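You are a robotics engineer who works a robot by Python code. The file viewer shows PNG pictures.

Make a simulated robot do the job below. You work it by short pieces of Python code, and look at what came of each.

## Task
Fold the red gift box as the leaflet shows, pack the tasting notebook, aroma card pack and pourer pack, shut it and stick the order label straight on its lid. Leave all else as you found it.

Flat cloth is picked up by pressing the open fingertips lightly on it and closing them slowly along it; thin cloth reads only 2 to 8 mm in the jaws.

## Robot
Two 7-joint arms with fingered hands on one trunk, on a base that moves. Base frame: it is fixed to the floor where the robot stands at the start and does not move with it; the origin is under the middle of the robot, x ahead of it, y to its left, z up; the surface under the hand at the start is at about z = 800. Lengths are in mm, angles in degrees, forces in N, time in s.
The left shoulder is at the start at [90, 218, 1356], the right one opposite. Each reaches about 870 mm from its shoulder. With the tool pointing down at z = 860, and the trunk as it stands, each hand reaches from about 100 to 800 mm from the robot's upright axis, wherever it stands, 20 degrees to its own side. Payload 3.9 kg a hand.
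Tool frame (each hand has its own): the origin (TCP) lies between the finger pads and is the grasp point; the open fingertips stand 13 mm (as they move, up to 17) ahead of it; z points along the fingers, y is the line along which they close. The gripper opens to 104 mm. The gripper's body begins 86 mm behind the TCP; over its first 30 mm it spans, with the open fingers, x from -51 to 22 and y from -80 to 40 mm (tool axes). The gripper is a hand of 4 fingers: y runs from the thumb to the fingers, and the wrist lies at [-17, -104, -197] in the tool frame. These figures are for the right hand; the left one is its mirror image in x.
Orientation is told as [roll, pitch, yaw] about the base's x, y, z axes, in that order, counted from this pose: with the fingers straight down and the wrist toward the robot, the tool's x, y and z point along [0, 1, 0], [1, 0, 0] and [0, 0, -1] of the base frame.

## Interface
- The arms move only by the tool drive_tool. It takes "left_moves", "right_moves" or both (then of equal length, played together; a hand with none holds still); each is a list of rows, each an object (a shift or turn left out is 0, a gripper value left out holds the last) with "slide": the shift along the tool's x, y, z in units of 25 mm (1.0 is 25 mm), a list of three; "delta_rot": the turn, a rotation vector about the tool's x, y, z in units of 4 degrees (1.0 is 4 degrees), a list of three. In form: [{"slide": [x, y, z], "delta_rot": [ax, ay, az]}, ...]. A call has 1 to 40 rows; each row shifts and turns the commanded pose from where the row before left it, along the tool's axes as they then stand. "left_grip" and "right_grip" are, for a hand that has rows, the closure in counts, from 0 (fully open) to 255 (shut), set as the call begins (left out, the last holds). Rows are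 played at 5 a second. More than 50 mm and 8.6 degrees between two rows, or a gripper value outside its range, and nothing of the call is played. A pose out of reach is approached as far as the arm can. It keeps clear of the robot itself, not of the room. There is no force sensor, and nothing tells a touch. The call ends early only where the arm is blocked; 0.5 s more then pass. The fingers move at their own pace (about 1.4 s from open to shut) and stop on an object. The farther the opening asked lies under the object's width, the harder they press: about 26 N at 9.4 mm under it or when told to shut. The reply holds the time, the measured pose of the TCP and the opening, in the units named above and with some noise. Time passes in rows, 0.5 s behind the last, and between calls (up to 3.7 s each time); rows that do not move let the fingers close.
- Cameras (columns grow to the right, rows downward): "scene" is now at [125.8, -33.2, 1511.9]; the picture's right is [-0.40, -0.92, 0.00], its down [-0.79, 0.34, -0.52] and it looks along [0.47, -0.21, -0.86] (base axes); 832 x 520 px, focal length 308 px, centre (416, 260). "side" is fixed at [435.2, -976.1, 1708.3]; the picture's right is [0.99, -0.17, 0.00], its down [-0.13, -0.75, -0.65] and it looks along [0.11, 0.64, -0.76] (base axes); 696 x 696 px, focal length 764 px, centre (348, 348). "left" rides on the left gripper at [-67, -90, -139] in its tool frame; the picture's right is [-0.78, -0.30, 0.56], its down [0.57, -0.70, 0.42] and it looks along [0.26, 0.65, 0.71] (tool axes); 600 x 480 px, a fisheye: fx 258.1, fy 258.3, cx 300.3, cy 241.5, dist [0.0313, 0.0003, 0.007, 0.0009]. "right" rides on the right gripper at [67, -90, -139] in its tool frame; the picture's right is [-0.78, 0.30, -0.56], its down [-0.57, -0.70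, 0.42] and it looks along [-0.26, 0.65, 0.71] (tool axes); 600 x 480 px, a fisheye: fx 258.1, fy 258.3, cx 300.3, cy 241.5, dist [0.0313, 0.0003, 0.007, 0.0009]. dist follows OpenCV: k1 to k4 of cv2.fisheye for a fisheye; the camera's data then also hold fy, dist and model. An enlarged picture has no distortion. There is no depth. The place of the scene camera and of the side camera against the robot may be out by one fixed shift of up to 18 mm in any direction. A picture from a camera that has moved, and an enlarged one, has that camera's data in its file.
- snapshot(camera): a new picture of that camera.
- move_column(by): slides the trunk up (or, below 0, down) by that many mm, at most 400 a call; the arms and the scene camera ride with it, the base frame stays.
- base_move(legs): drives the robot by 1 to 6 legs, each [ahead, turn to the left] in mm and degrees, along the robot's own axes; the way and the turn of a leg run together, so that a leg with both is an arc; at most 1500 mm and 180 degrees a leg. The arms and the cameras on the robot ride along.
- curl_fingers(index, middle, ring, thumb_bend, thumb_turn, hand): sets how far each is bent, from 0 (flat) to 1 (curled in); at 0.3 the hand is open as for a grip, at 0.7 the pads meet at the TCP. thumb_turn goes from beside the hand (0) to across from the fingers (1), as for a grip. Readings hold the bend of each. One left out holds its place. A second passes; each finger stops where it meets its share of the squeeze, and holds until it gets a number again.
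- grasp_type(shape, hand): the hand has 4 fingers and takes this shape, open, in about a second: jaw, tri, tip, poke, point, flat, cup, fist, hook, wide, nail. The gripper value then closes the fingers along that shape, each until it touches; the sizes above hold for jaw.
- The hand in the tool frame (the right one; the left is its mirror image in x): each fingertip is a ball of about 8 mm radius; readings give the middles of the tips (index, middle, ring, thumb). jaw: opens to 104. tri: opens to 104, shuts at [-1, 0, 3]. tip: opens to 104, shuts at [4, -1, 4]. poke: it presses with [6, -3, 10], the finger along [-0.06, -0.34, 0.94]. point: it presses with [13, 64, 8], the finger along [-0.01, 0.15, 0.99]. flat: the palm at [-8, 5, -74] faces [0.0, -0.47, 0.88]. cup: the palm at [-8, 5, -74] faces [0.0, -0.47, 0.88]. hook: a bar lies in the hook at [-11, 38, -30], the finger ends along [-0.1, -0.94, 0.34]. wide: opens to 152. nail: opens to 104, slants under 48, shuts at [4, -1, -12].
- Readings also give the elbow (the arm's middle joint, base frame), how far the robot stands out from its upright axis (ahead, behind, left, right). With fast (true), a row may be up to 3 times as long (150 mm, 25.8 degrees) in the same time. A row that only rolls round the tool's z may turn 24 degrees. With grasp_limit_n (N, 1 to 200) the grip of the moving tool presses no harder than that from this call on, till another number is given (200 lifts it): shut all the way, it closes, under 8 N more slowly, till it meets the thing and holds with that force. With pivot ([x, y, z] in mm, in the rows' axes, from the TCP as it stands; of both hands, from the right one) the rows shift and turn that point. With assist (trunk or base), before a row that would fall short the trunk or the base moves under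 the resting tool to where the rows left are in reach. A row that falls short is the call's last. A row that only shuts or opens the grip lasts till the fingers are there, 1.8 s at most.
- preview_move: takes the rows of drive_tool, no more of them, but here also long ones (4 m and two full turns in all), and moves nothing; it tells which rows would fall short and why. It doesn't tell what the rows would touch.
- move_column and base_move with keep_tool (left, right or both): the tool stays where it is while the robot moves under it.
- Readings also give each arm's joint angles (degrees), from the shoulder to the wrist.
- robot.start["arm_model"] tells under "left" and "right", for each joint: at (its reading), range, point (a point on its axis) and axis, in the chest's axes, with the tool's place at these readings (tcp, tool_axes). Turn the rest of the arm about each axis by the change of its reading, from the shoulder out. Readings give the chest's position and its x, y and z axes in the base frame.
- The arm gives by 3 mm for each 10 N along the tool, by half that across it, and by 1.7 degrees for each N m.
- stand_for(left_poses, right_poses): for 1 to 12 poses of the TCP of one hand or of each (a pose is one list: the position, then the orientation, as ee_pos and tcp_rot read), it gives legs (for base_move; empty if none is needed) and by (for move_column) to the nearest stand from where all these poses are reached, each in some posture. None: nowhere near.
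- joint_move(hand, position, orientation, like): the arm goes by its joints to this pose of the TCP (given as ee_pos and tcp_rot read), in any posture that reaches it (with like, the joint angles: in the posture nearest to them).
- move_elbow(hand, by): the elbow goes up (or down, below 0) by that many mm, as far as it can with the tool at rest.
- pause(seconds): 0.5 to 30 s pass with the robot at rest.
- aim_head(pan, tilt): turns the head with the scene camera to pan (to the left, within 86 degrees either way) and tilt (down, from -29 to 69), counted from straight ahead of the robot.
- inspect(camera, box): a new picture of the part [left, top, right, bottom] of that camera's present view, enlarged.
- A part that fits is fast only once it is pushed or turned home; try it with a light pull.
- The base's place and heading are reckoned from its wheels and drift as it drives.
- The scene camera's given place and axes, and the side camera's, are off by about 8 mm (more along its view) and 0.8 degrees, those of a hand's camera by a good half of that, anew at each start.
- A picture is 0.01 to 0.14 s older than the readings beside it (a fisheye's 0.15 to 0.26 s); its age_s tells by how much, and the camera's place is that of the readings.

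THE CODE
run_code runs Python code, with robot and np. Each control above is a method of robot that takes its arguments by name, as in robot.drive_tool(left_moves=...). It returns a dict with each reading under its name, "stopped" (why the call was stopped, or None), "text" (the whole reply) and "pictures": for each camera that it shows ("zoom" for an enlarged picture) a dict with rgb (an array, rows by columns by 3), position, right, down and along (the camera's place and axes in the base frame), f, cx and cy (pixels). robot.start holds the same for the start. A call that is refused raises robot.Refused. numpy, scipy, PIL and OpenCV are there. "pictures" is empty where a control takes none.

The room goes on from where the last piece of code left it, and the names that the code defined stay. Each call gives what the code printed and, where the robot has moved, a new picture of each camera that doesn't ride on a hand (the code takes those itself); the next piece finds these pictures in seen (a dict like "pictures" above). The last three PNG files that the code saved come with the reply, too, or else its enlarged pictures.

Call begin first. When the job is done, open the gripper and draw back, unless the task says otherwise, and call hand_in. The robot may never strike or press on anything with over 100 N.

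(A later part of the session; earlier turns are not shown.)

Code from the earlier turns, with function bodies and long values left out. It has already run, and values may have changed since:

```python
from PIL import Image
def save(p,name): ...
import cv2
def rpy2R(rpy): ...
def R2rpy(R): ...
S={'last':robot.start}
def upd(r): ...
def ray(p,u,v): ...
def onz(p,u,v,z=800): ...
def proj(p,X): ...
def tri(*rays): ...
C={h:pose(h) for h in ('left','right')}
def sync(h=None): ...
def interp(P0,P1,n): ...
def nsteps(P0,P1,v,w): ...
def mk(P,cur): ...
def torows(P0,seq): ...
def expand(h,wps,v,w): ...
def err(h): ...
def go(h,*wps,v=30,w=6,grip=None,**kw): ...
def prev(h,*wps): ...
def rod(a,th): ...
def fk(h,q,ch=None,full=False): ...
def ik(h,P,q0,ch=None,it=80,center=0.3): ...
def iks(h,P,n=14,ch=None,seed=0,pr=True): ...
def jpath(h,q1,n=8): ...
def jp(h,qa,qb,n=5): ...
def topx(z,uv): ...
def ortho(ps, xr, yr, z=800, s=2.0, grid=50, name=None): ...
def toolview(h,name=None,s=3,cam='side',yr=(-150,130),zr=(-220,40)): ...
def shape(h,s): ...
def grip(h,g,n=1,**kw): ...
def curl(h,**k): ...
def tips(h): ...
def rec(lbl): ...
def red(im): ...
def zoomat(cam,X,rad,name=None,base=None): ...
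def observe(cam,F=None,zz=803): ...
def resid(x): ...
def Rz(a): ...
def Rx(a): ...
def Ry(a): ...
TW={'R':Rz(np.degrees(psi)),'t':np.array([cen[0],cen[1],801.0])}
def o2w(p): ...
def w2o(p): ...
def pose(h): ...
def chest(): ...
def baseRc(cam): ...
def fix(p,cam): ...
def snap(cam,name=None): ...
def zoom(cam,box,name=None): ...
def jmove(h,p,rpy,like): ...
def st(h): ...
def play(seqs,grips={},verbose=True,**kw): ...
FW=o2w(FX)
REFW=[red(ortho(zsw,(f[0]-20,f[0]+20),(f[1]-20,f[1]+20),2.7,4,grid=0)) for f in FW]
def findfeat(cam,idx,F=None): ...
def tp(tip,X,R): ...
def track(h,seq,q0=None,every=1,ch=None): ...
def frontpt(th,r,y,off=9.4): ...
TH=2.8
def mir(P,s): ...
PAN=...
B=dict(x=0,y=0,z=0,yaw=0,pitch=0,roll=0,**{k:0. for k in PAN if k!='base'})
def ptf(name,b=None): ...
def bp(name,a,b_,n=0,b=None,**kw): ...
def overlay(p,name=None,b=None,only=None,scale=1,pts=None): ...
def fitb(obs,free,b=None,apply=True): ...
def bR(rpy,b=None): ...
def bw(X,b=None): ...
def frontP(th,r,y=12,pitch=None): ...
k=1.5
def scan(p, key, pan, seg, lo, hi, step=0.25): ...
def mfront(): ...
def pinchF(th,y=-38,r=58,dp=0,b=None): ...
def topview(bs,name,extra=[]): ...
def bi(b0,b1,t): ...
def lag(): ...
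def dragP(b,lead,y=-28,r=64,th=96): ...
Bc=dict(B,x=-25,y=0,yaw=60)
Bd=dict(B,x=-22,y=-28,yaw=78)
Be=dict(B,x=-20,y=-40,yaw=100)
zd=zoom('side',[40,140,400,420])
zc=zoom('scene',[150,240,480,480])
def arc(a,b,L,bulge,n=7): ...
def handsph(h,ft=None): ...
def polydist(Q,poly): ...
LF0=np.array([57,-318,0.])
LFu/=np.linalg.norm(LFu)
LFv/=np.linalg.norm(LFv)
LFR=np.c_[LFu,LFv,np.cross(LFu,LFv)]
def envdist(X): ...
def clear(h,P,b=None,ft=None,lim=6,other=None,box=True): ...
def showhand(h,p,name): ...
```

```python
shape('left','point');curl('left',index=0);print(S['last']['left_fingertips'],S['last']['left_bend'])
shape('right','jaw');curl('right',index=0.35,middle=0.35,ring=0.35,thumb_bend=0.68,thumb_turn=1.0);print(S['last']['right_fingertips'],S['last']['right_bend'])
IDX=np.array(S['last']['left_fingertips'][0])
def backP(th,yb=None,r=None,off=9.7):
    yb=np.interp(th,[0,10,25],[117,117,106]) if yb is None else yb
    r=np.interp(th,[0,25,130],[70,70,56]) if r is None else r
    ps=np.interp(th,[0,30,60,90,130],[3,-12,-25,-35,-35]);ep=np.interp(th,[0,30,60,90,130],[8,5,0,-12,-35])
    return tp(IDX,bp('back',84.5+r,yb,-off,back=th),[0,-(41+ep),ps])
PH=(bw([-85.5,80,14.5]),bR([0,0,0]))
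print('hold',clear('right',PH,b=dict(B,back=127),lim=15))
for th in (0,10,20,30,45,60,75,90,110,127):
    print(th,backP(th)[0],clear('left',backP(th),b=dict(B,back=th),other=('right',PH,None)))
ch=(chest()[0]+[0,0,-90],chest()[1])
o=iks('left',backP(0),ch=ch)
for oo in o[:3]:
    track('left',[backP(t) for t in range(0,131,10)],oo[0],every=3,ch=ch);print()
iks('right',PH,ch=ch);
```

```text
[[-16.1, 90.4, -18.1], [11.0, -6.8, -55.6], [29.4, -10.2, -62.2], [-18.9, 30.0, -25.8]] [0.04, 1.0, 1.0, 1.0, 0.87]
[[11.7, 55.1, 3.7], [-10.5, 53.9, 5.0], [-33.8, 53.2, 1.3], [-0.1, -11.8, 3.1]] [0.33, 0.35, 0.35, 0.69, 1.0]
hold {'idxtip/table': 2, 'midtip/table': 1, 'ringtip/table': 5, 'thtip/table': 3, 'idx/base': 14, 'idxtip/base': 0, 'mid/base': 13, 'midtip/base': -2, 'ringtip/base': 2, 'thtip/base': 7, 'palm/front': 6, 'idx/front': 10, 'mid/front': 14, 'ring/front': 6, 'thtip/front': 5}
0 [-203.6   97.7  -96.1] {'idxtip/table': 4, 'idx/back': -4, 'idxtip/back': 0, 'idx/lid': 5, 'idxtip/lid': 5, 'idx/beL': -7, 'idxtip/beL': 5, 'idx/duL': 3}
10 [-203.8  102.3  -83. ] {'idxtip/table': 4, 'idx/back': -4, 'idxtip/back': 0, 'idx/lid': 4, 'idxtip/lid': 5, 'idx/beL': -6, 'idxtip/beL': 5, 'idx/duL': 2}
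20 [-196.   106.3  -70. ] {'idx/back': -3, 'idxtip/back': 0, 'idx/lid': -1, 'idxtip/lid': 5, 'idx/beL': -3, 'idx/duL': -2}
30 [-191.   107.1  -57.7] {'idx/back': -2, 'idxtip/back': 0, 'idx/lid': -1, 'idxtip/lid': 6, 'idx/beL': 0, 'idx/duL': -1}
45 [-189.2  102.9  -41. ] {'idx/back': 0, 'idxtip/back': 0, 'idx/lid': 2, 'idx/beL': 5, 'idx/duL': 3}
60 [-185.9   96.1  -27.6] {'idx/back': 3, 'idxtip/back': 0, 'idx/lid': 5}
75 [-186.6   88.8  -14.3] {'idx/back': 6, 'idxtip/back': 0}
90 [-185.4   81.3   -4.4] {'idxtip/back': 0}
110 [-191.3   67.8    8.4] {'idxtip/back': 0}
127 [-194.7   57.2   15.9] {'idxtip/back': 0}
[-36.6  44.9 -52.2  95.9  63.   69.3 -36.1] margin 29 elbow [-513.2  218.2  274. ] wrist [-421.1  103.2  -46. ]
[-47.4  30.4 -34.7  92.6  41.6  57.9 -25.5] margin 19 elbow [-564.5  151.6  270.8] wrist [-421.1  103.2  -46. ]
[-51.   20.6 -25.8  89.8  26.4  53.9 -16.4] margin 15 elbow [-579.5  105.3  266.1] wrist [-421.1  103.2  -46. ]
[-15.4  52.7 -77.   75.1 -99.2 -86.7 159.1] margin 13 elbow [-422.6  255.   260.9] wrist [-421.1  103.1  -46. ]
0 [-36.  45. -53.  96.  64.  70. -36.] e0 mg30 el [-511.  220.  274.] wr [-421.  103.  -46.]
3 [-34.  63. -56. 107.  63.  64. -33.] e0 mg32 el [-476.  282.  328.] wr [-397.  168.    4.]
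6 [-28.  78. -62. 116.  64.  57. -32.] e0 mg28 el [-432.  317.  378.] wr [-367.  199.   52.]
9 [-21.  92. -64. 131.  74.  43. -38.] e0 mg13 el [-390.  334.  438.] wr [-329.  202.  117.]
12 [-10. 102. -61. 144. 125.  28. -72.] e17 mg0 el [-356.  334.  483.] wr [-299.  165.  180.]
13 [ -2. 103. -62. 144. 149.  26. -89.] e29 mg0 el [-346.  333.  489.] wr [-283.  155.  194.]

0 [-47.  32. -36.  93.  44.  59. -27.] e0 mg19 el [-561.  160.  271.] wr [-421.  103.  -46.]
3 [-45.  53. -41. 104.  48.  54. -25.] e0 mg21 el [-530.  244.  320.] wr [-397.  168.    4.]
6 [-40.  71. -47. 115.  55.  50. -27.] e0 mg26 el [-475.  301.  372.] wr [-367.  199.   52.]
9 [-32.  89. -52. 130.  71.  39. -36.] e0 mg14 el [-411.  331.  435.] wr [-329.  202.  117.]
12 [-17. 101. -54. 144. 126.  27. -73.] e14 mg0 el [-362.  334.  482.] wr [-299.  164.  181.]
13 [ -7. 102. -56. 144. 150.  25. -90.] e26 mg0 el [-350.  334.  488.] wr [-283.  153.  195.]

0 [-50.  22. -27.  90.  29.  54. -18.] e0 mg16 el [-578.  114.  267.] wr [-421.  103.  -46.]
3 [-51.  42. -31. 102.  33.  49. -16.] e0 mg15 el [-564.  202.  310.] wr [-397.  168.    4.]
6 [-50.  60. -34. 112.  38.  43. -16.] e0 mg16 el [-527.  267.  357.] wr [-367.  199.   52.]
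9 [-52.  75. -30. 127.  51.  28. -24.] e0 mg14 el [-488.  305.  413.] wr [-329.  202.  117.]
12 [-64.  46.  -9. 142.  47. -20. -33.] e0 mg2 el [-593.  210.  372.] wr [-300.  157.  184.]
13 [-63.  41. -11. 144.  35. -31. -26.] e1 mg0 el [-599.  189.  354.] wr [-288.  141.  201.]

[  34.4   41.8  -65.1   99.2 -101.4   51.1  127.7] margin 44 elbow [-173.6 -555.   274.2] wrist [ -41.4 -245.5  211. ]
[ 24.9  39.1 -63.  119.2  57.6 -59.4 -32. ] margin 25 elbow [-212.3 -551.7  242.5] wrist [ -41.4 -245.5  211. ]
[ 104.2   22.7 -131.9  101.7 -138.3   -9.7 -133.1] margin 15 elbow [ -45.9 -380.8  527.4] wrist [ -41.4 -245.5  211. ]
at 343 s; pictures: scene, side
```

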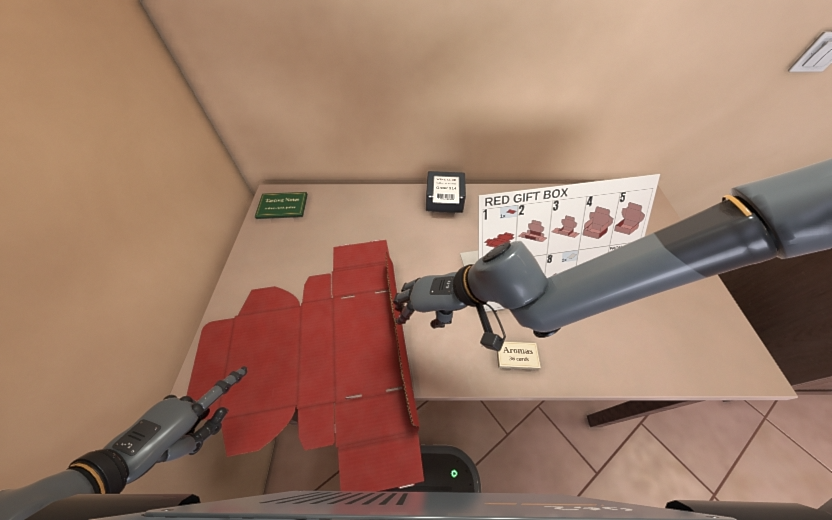

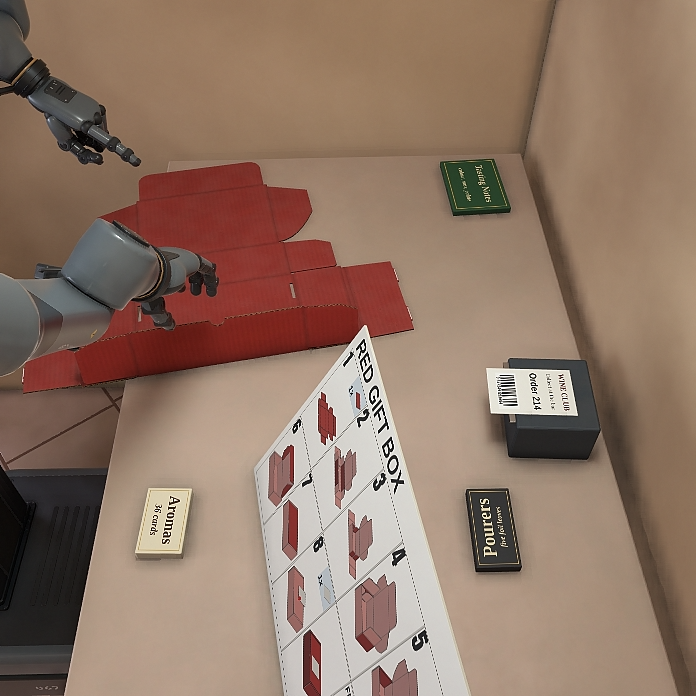

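```python
r=upd(robot.base_move(legs=[[-130,0]]));sync();print(r['stopped'],chest()[0]);st('left');st('right')
IDX=np.array(S['last']['left_fingertips'][0]);print(IDX)
def backP(th,yb=None,r=None,off=9.7):
    yb=np.interp(th,[0,10,25],[117,117,106]) if yb is None else yb
    r=np.interp(th,[0,25,130],[69,69,56]) if r is None else r
    ps=np.interp(th,[0,30,60,90,130],[3,-15,-28,-35,-35]);ep=np.interp(th,[0,30,60,90,130],[14,10,2,-10,-28])
    return tp(IDX,bp('back',84.5+r,yb,-off,back=th),[0,-(42+ep),ps])
ch=(chest()[0]+[0,0,-70],chest()[1])
Pup=tp(IDX,[-290,110,70],[0,-35,0]);Pdn=tp(IDX,[-285,90,-45],[0,-54,3]);Pin=tp(IDX,bp('back',153.5,117,-22),[0,-56,3])
o=iks('left',Pup,ch=ch)
for oo in o[:3]:
    track('left',[Pup,Pdn,Pin]+[backP(t) for t in range(0,131,10)],oo[0],every=3,ch=ch);print()
iks('right',PH,ch=ch);
```

```text
None [-546.2 -180.3  542.7]
left [-352.1  176.   139.2] [ -0.   -5.1 -15.3] err [0. 0. 0.] [0. 0. 0.] w 50.4 | q [-38, 122, -49, 128, -86, -44, 166] elb [-450.  306.  658.] t 344.4
right [-164.6 -189.5  169.1] [-0.1  0.  75.2] err [0. 0. 0.] [0. 0. 0.] w 50.4 | q [87, 58, -125, 127, 12, -16, 65] elb [-223. -564.  582.] t 344.4
[-17.   95.8 -23.7]
[-28.8  78.6 -68.3 125.4  89.2  72.6 -46.2] margin 19 elbow [-560.   315.6  404.9] wrist [-553.2  143.8   96.7]
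[-17.1  78.1 -81.3 103.6 -92.3 -77.9 154.1] margin 18 elbow [-531.9  317.9  390.8] wrist [-553.2  143.7   96.8]
0 [-29.  79. -69. 125.  89.  73. -46.] e0 mg19 el [-559.  316.  405.] wr [-553.  144.   97.]
3 [-16.  38. -56.  80.  69.  70. -33.] e0 mg45 el [-545.  198.  235.] wr [-414.  103.  -78.]
6 [-16.  53. -55.  91.  61.  57. -23.] e0 mg50 el [-538.  258.  285.] wr [-388.  179.  -24.]
9 [-15.  66. -56. 103.  59.  45. -19.] e0 mg41 el [-522.  297.  337.] wr [-359.  210.   38.]
12 [-15.  76. -50. 116.  68.  26. -26.] e0 mg28 el [-513.  318.  382.] wr [-331.  204.  103.]
15 [  2.  86. -57. 127. 132.  16. -74.] e0 mg17 el [-459.  330.  429.] wr [-312.  165.  156.]
16 [ 20.  88. -73. 128. 147.  19. -83.] e0 mg16 el [-425.  329.  446.] wr [-303.  151.  170.]

0 [-18.  78. -80. 104. -93. -77. 154.] e0 mg18 el [-534.  318.  391.] wr [-553.  144.   97.]
3 [ -2.  42. -74.  58. -98. -82. 165.] e0 mg7 el [-482.  216.  238.] wr [-414.  102.  -78.]
6 [   6.   59.  -82.   70. -105.  -73.  172.] e1 mg0 el [-449.  275.  299.] wr [-388.  179.  -24.]
7 [  10.   64.  -86.   75. -106.  -70.  172.] e3 mg0 el [-438.  289.  321.] wr [-380.  191.   -2.]
8 [  15.   68.  -91.   79. -107.  -68.  172.] e6 mg0 el [-423.  299.  343.] wr [-371.  202.   19.]
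9 [  21.   71.  -97.   83. -107.  -65.  172.] e10 mg0 el [-407.  304.  364.] wr [-359.  210.   38.]
10 [  26.   75. -100.   88. -107.  -60.  172.] e8 mg0 el [-399.  311.  385.] wr [-351.  209.   61.]
11 [  30.   78. -103.   93. -107.  -54.  172.] e7 mg0 el [-394.  315.  404.] wr [-342.  207.   83.]
12 [  34.   80. -105.   96. -107.  -49.  172.] e7 mg0 el [-388.  317.  421.] wr [-331.  203.  103.]
15 [ 31.  86. -95. 108. -98. -27. 163.] e0 mg9 el [-406.  325.  443.] wr [-312.  164.  156.]
16 [ 26.  87. -89. 111. -90. -20. 154.] e0 mg18 el [-414.  327.  442.] wr [-303.  151.  170.]

[ 50.3  34.  -75.4  70.8 -75.8  47.7 106.6] margin 57 elbow [-233.8 -503.9  327.2] wrist [ -41.4 -245.5  211. ]
[ 37.3  29.8 -58.5  92.6  73.7 -59.8 -48.2] margin 51 elbow [-274.7 -501.3  278. ] wrist [ -41.4 -245.5  211. ]
[ 101.8   12.1 -140.2   74.1 -145.9  -29.2 -118.6] margin 7 elbow [-169.7 -339.3  516.9] wrist [ -41.4 -245.5  211. ]
at 344 s; pictures: scene, side
```

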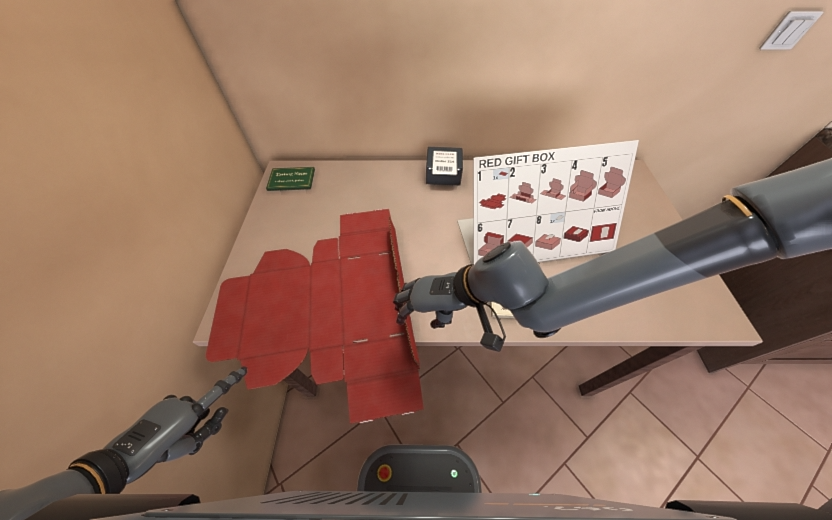

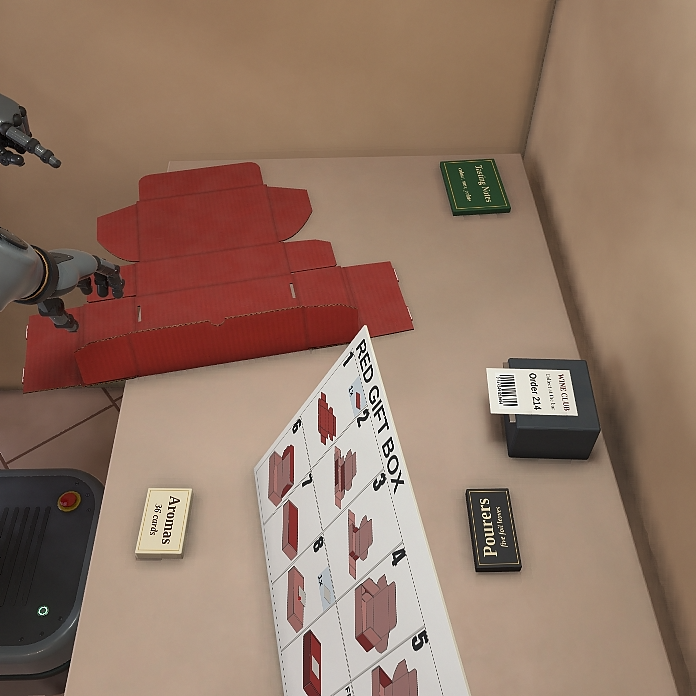

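```python
def jcheck(h,q1,n=13,lim=25,other=None):
    q0=np.array(S['last'][h+'_joint angles'])
    for t in np.linspace(0,1,n):
        p,R,pts,_=fk(h,q0+(np.array(q1)-q0)*t,None,True);c=clear(h,(p,R),lim=lim,other=other)
        print('%.2f'%t,p.round(),'wr',pts[5].round(),'el',pts[3].round(),dict(sorted(c.items(),key=lambda kv:kv[1])[:3]))
go('right',([-130,-190,230],[0,0,85]))
Pj=(Pup[0]+[0,0,70],Pup[1])
q,e,mg,pts=ik('left',Pj,[-29,79,-69,125,89,73,-46]);print(q,e,mg)
jcheck('left',q,other=('right',pose('right'),None))
```

```text
right [-132.2 -189.8  231.8] [-0.1 -0.1 84.9] err [-2.2  0.2  1.8] [ 0.1 -0.1 -0.1] w 50.4 | q [110, 54, -137, 124, 22, 3, 62] elb [-223. -525.  672.] t 345.5
[-27.3  79.  -69.6 126.   90.2  72.9 -46.7] 3.26540580689313e-13 18.04283347385787
0.00 [-354.  175.  140.] wr [-467.  224.  326.] el [-449.  308.  658.] {}
0.08 [-380.  198.  109.] wr [-459.  217.  317.] el [-461.  314.  646.] {}
0.17 [-416.  201.   87.] wr [-452.  214.  307.] el [-473.  320.  633.] {}
0.25 [-451.  186.   74.] wr [-446.  214.  295.] el [-484.  325.  619.] {}
0.33 [-477.  155.   70.] wr [-444.  216.  282.] el [-495.  328.  604.] {}
0.42 [-488.  116.   73.] wr [-446.  219.  267.] el [-505.  331.  589.] {}
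0.50 [-482.   77.   81.] wr [-452.  220.  250.] el [-515.  332.  573.] {}
0.58 [-461.   46.   92.] wr [-463.  219.  233.] el [-524.  333.  557.] {}
0.67 [-428.   29.  101.] wr [-477.  214.  216.] el [-533.  332.  541.] {}
0.75 [-392.   30.  105.] wr [-494.  204.  199.] el [-540.  330.  524.] {}
0.83 [-362.   50.  100.] wr [-514.  189.  185.] el [-547.  327.  507.] {}
0.92 [-346.   85.   86.] wr [-534.  169.  174.] el [-553.  323.  490.] {}
1.00 [-355.  127.   66.] wr [-553.  144.  167.] el [-559.  318.  473.] {}
at 345 s; pictures: scene, side
```

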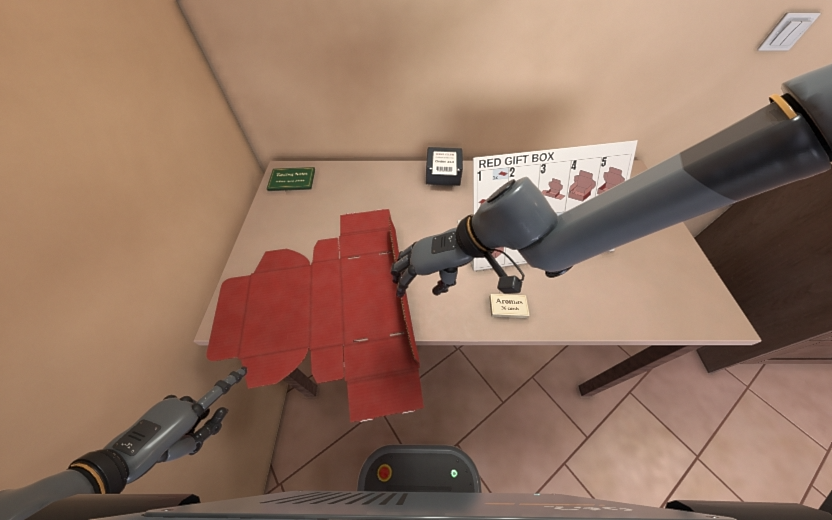

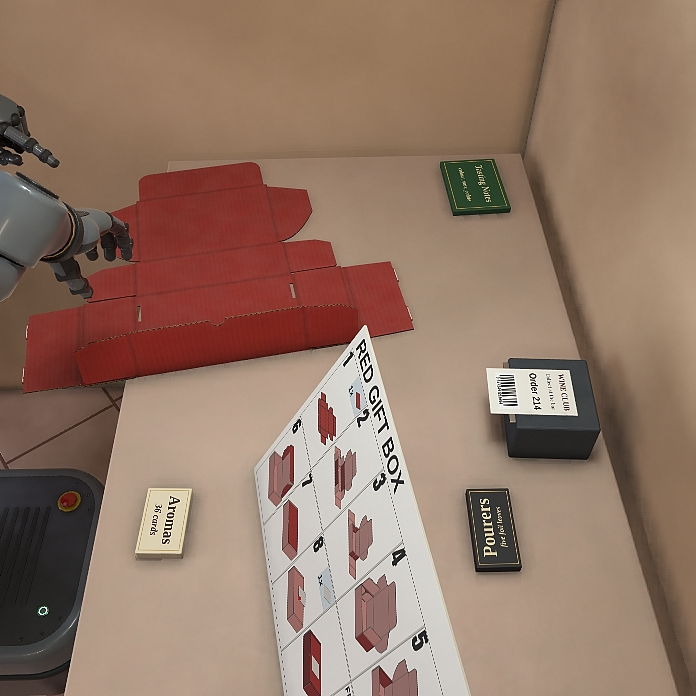

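```python
jmove('left',Pj[0],Pj[1],q)
r=upd(robot.move_column(by=-70));sync()
def tobox(p,b=None):
    b=b or B;R=Rz(b['yaw']);p=dict(p);p['position']=(p['position']-[b['x'],b['y'],0])@R
    for k_ in('right','down','along'): p[k_]=p[k_]@R
    return p
def findbox(cam,idx,apply=False):
    base=snap(cam);A=[];Bq=[]
    for i in idx:
        f=FW[i];z=zoomat(cam,bw(f),55,base=base)
        if z is None: continue
        im=red(ortho(tobox(z),(f[0]-45,f[0]+45),(f[1]-45,f[1]+45),2.7,4,grid=0))
        m=cv2.matchTemplate(im,REFW[i],cv2.TM_CCOEFF_NORMED);_,sc_,_,loc=cv2.minMaxLoc(m)
        if sc_<0.8 or min(loc)==0 or max(loc)>=m.shape[0]-1: continue
        A.append(f[:2]);Bq.append(bw([f[0]+25-loc[1]/4,f[1]+25-loc[0]/4,0])[:2])
    A=np.array(A);Bq=np.array(Bq);a=A-A.mean(0);b=Bq-Bq.mean(0)
    th=np.degrees(np.arctan2((a[:,0]*b[:,1]-a[:,1]*b[:,0]).sum(),(a*b).sum()));R=Rz(th)[:2,:2];t=Bq.mean(0)-R@A.mean(0)
    print(cam,len(A),'box at',t,'yaw %.2f'%th,'res',np.abs(A@R.T+t-Bq).max().round(1))
    if apply: B.update(x=float(t[0]),y=float(t[1]),yaw=float(th))
    return t,th
def rereg(a_side,a_rob):
    # make the robot's frame agree with the side camera's
    dR=Rz(a_rob[1]-a_side[1]);dt=np.r_[a_rob[0],0]-dR@np.r_[a_side[0],0]
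    TW['t']=TW['t']+TW['R']@dt;TW['R']=TW['R']@dR;sync();print('corrected',dt,a_rob[1]-a_side[1])
a1=findbox('side',[2,3,5,6,7,14,17],apply=True);a2=findbox('scene',[2,3,5,6,7,17,4]);rereg(a1,a2)
Image.fromarray(seen['side']['rgb'][:10,:10]).save('a.png')
```

```text
left [-354.1  126.4   64.2] [ -0.3 -35.1   0.1] [-29.1, 78.8, -67.4, 125.9, 89.5, 71.7, -46.2] None t 349.7
side 7 box at [-15.4 -47.6] yaw 100.64 res 0.6
scene 7 box at [-15.9 -47.5] yaw 100.62 res 0.8
corrected [-0.5  0.1  0. ] -0.01756039750300431
at 351 s; pictures: scene, side, a.png
```

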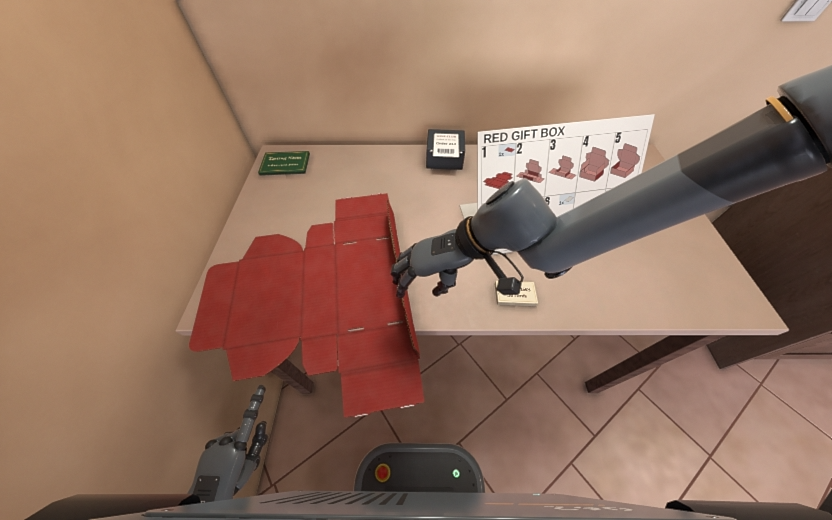

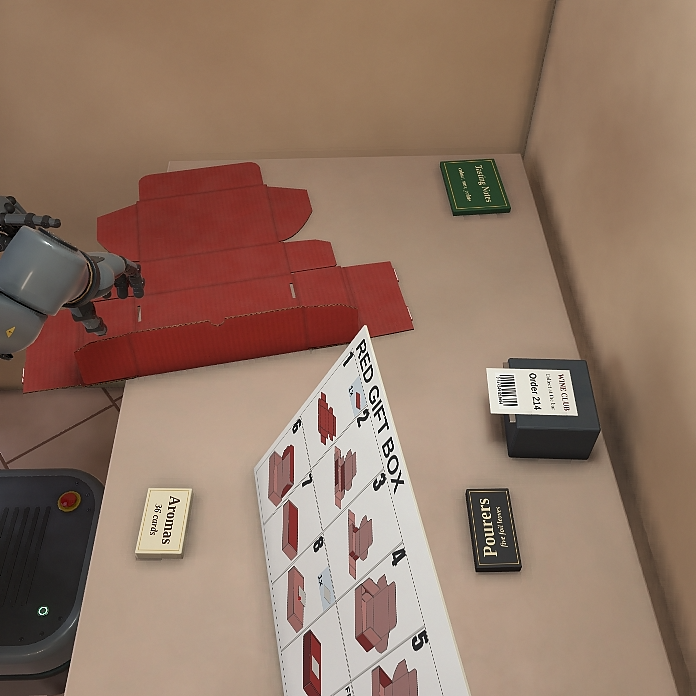

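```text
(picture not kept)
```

```python
PH=(bw([-82,80,14.5]),bR([0,0,0]))
go('right',(PH[0]+[0,0,110],PH[1]));go('right',(PH[0]+[0,0,10],PH[1]),v=15)
go('right',(PH[0]+[0,0,-5.5],PH[1]),v=5);print(S['last']['right_fingertips'])
Pin=tp(IDX,bp('back',153.5,118,-24),[0,-56,3])
go('left',Pdn);go('left',Pin,v=15);print(tips('left')[0],bp('back',153.5,118,-24))
go('left',backP(0),*[backP(t) for t in range(5,46,5)],v=5,w=3);st('right');print(tips('left')[0],bp('back',150,106,-9.7,back=45),S['last']['left_fingertips'][0])
zc=zoom('scene',[150,200,480,440]);overlay(zc,'b.png',b=dict(B,back=45),scale=1.5);snap('left','a.png');
```

```text
right [ -77.7 -142.7  123.9] [  0.   -0.1 100.8] err [ 1.2  0.3 -0.6] [0.1 0.  0.1] w 50.4 | q [106, 35, -138, 98, 22, 23, 59] elb [-183. -440.  574.] t 352.2
right [ -76.  -143.    22.9] [ -0.   -0.1 100.7] err [ 2.9 -0.  -1.6] [0.1 0.  0. ] w 50.4 | q [90, 28, -135, 86, 22, 21, 53] elb [-170. -431.  485.] t 354.0
right [ -76.2 -140.9   12.8] [ -0.4  -1.2 100.8] err [2.6 2.1 3.8] [ 1.3 -0.2  0.1] w 50.9 | q [88, 28, -134, 83, 22, 22, 51] elb [-170. -433.  470.] t 355.2
[[12.1, 53.4, 3.8], [-11.0, 54.1, 3.3], [-33.8, 53.2, 1.3], [-0.9, -11.9, 2.3]]
left [-323.6  104.2 -134.8] [  0.2 -53.9   2.9] err [-0.6 -0.8  1.6] [0.1 0.1 0.1] w 50.4 | q [-17, 38, -72, 71, 73, 87, -29] elb [-566.  198.  237.] t 356.8
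left [-194.1   96.8 -115.8] [  0.1 -55.7   2.9] err [ 0.4  0.2 -0.5] [ 0.   0.3 -0. ] w 50.4 | q [-8, 39, -67, 76, 78, 76, -34] elb [-515.  204.  232.] t 359.6
[-158.8   81.5  -23.3] [-159.7   81.5  -22.6]
left [-184.5  103.6  -47.8] [ -0.2 -47.8 -20.9] err [-2.4  1.9 -2.3] [-0.1  0.2  0.4] w 48.6 | q [-4, 66, -71, 99, 72, 58, -26] elb [-493.  297.  327.] t 364.4
right [ -75.  -140.9   16.1] [ -0.6  -1.9 100.7] err [3.9 2.  7.1] [ 2.  -0.2  0. ] w 50.5 | q [88, 29, -134, 84, 22, 21, 51] elb [-172. -437.  470.] t 364.4
[-146.1   72.2   35.7] [-145.    68.1   40.9] [-15.7, 93.5, -21.2]
at 364 s; pictures: scene, side, b.png, a.png
```

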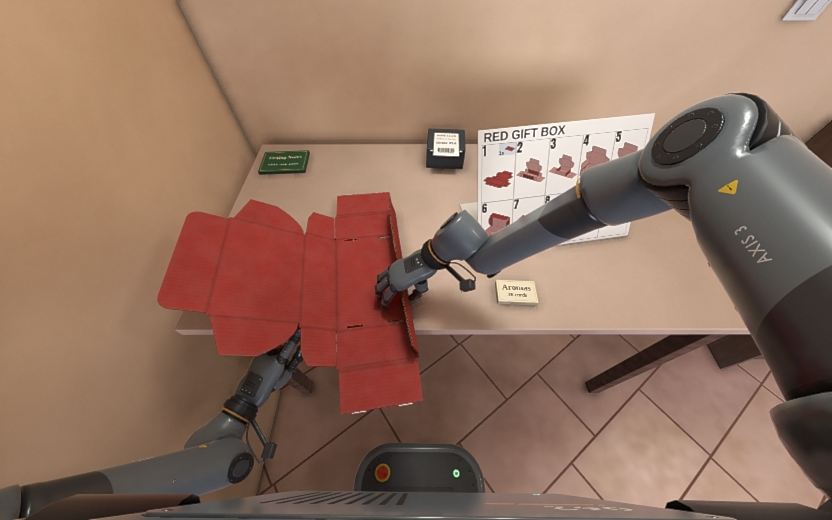

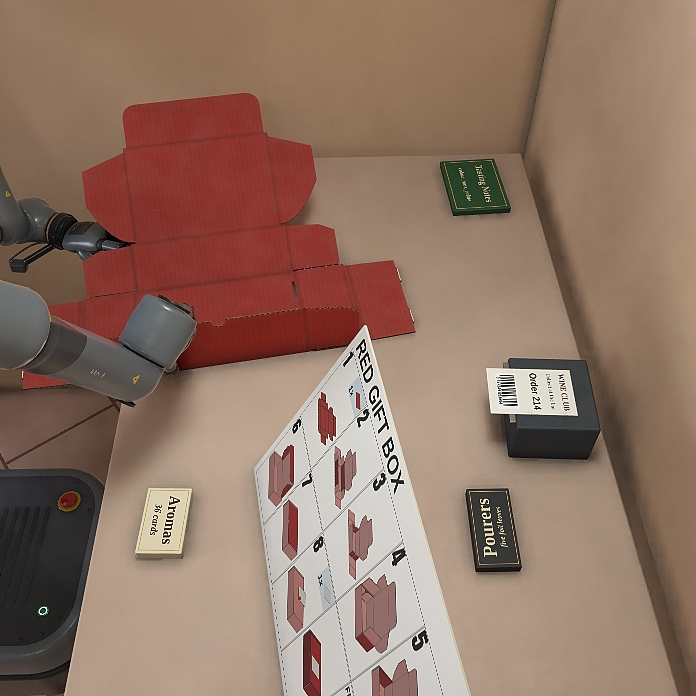

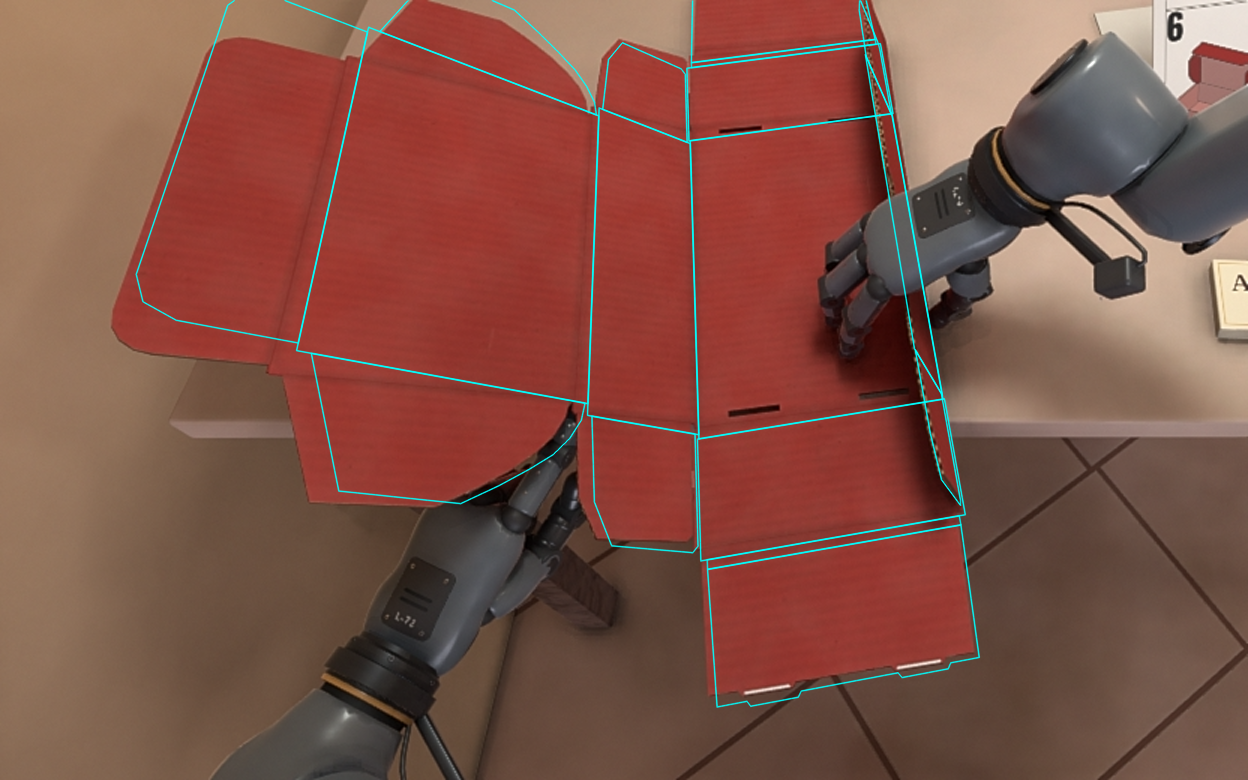

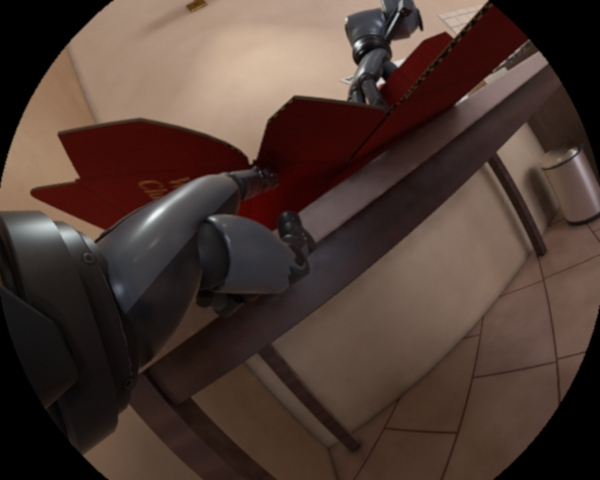

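```python
go('left',*[backP(t) for t in range(50,96,5)],v=6,w=3);st('right');print(tips('left')[0],bp('back',145,106,-9.7,back=95),S['last']['left_fingertips'][0])
zc=zoom('scene',[150,160,480,440]);overlay(zc,'b.png',b=dict(B,back=90),scale=1.5);overlay(snap('left'),'a.png',b=dict(B,back=90),scale=1.5);
```

```text
left [-186.5   76.9   -7.6] [  0.2 -29.9 -34.5] err [-1.8  1.8 -1.8] [ 0.1 -0.2  0.6] w 53.7 | q [0, 82, -66, 120, 85, 30, -35] elb [-470.  328.  406.] t 366.9
right [ -75.2 -141.2   14.5] [ -0.4  -1.4 100.7] err [3.7 1.8 5.5] [ 1.4 -0.1  0. ] w 50.9 | q [88, 28, -134, 84, 22, 21, 51] elb [-174. -434.  472.] t 366.9
[-137.    22.3   66.2] [-136.    20.2   62.5] [-16.8, 98.9, -28.3]
at 367 s; pictures: scene, side, b.png, a.png
```

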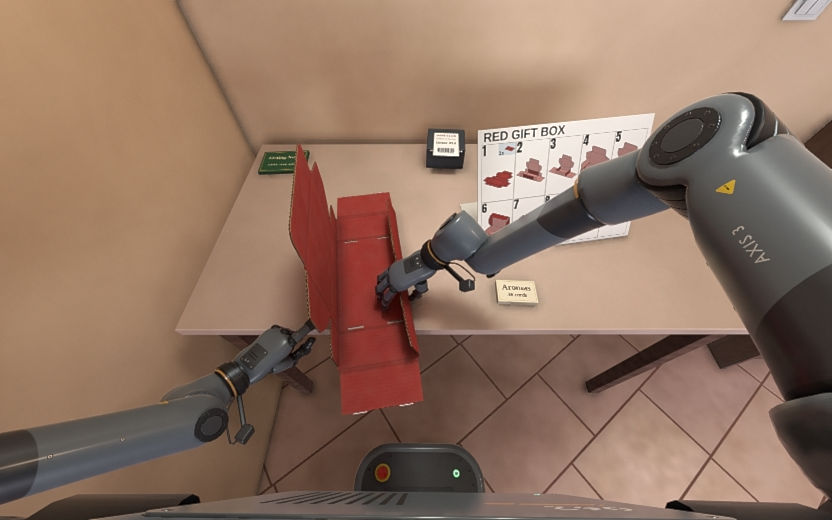

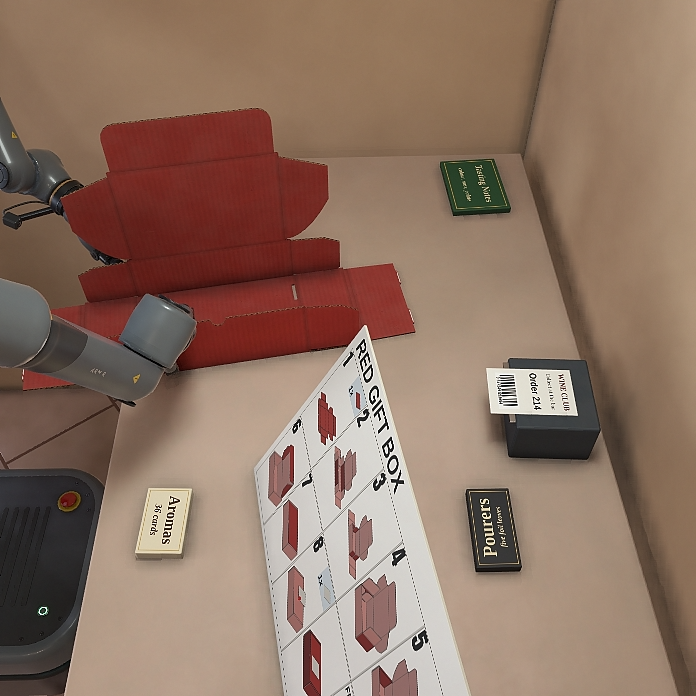

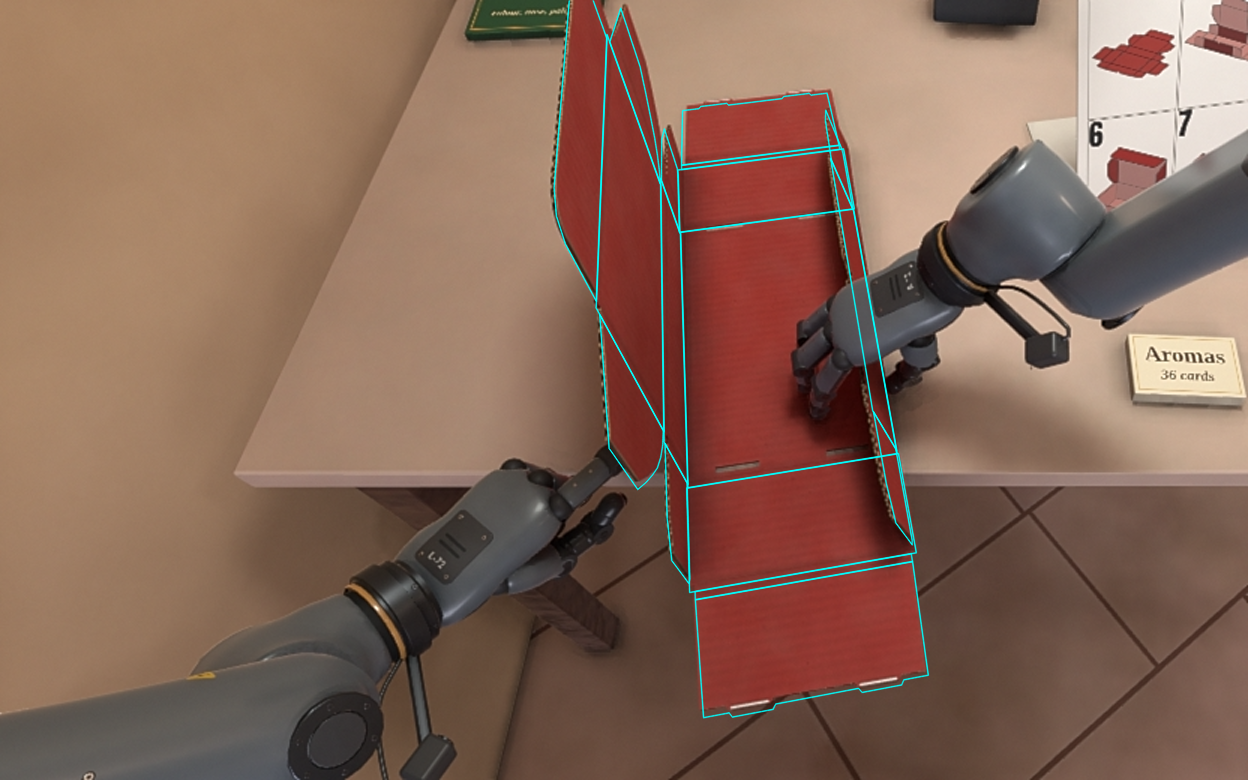

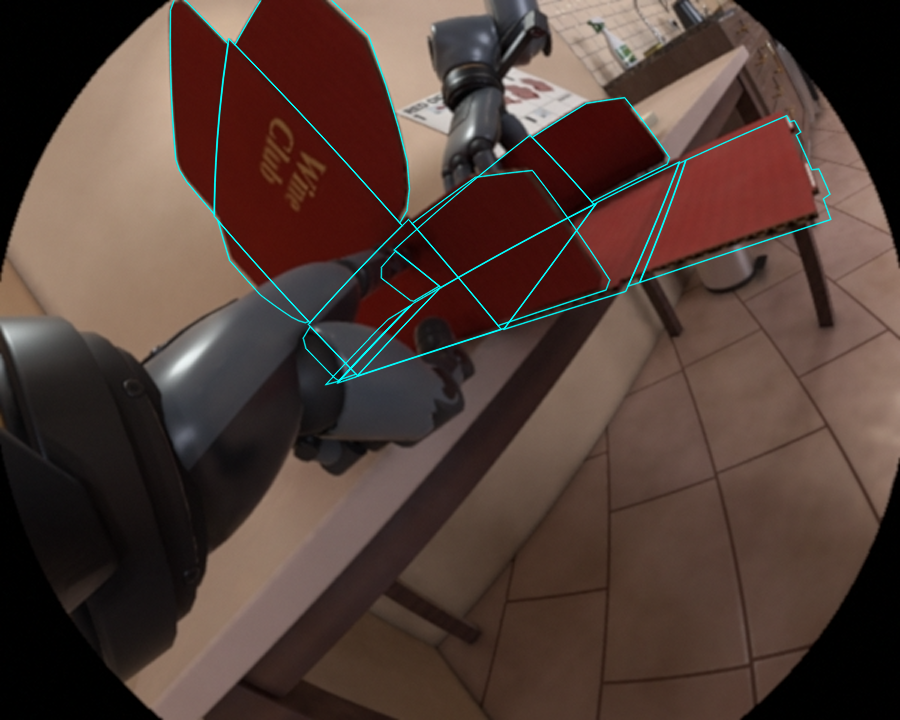

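```python
B.update(x=-13.5)
go('left',*[backP(t) for t in range(99,132,4)],v=6,w=3);st('right');print(tips('left')[0],S['last']['left_fingertips'][0])
zc1=zoom('scene',[150,160,480,440]);overlay(zc1,'a.png',b=dict(B,back=126),scale=1.5)
go('left',*[backP(t) for t in range(126,70,-5)],v=6,w=3)
zc=zoom('scene',[150,130,480,440]);overlay(zc,'b.png',b=dict(B,back=88),scale=1.5)
zd=zoom('side',[20,80,420,400]);overlay(zd,'c.png',b=dict(B,back=88),scale=1.5);
```

```text
left [-187.    50.     6.9] [  0.2 -14.7 -34.5] err [ 2.6 -0.9  3. ] [-0.2 -0.7  0.5] w 51.5 | q [22, 88, -74, 128, 147, 20, -82] elb [-426.  327.  446.] t 369.2
right [ -75.1 -141.5   14.5] [ -0.5  -1.4 100.6] err [3.7 1.5 5.5] [ 1.5 -0.2 -0.1] w 50.6 | q [88, 28, -134, 84, 22, 21, 51] elb [-174. -434.  472.] t 369.2
[-125.4  -13.1   57.3] [-17.0, 96.4, -26.9]
left [-180.7   88.7  -20.8] [  0.2 -39.5 -30.7] err [ 0.  -0.9  0.4] [ 0.2  0.  -0. ] w 50.9 | q [-5, 74, -66, 109, 70, 43, -25] elb [-490.  316.  367.] t 372.1
at 372 s; pictures: scene, side, a.png, b.png, c.png
```

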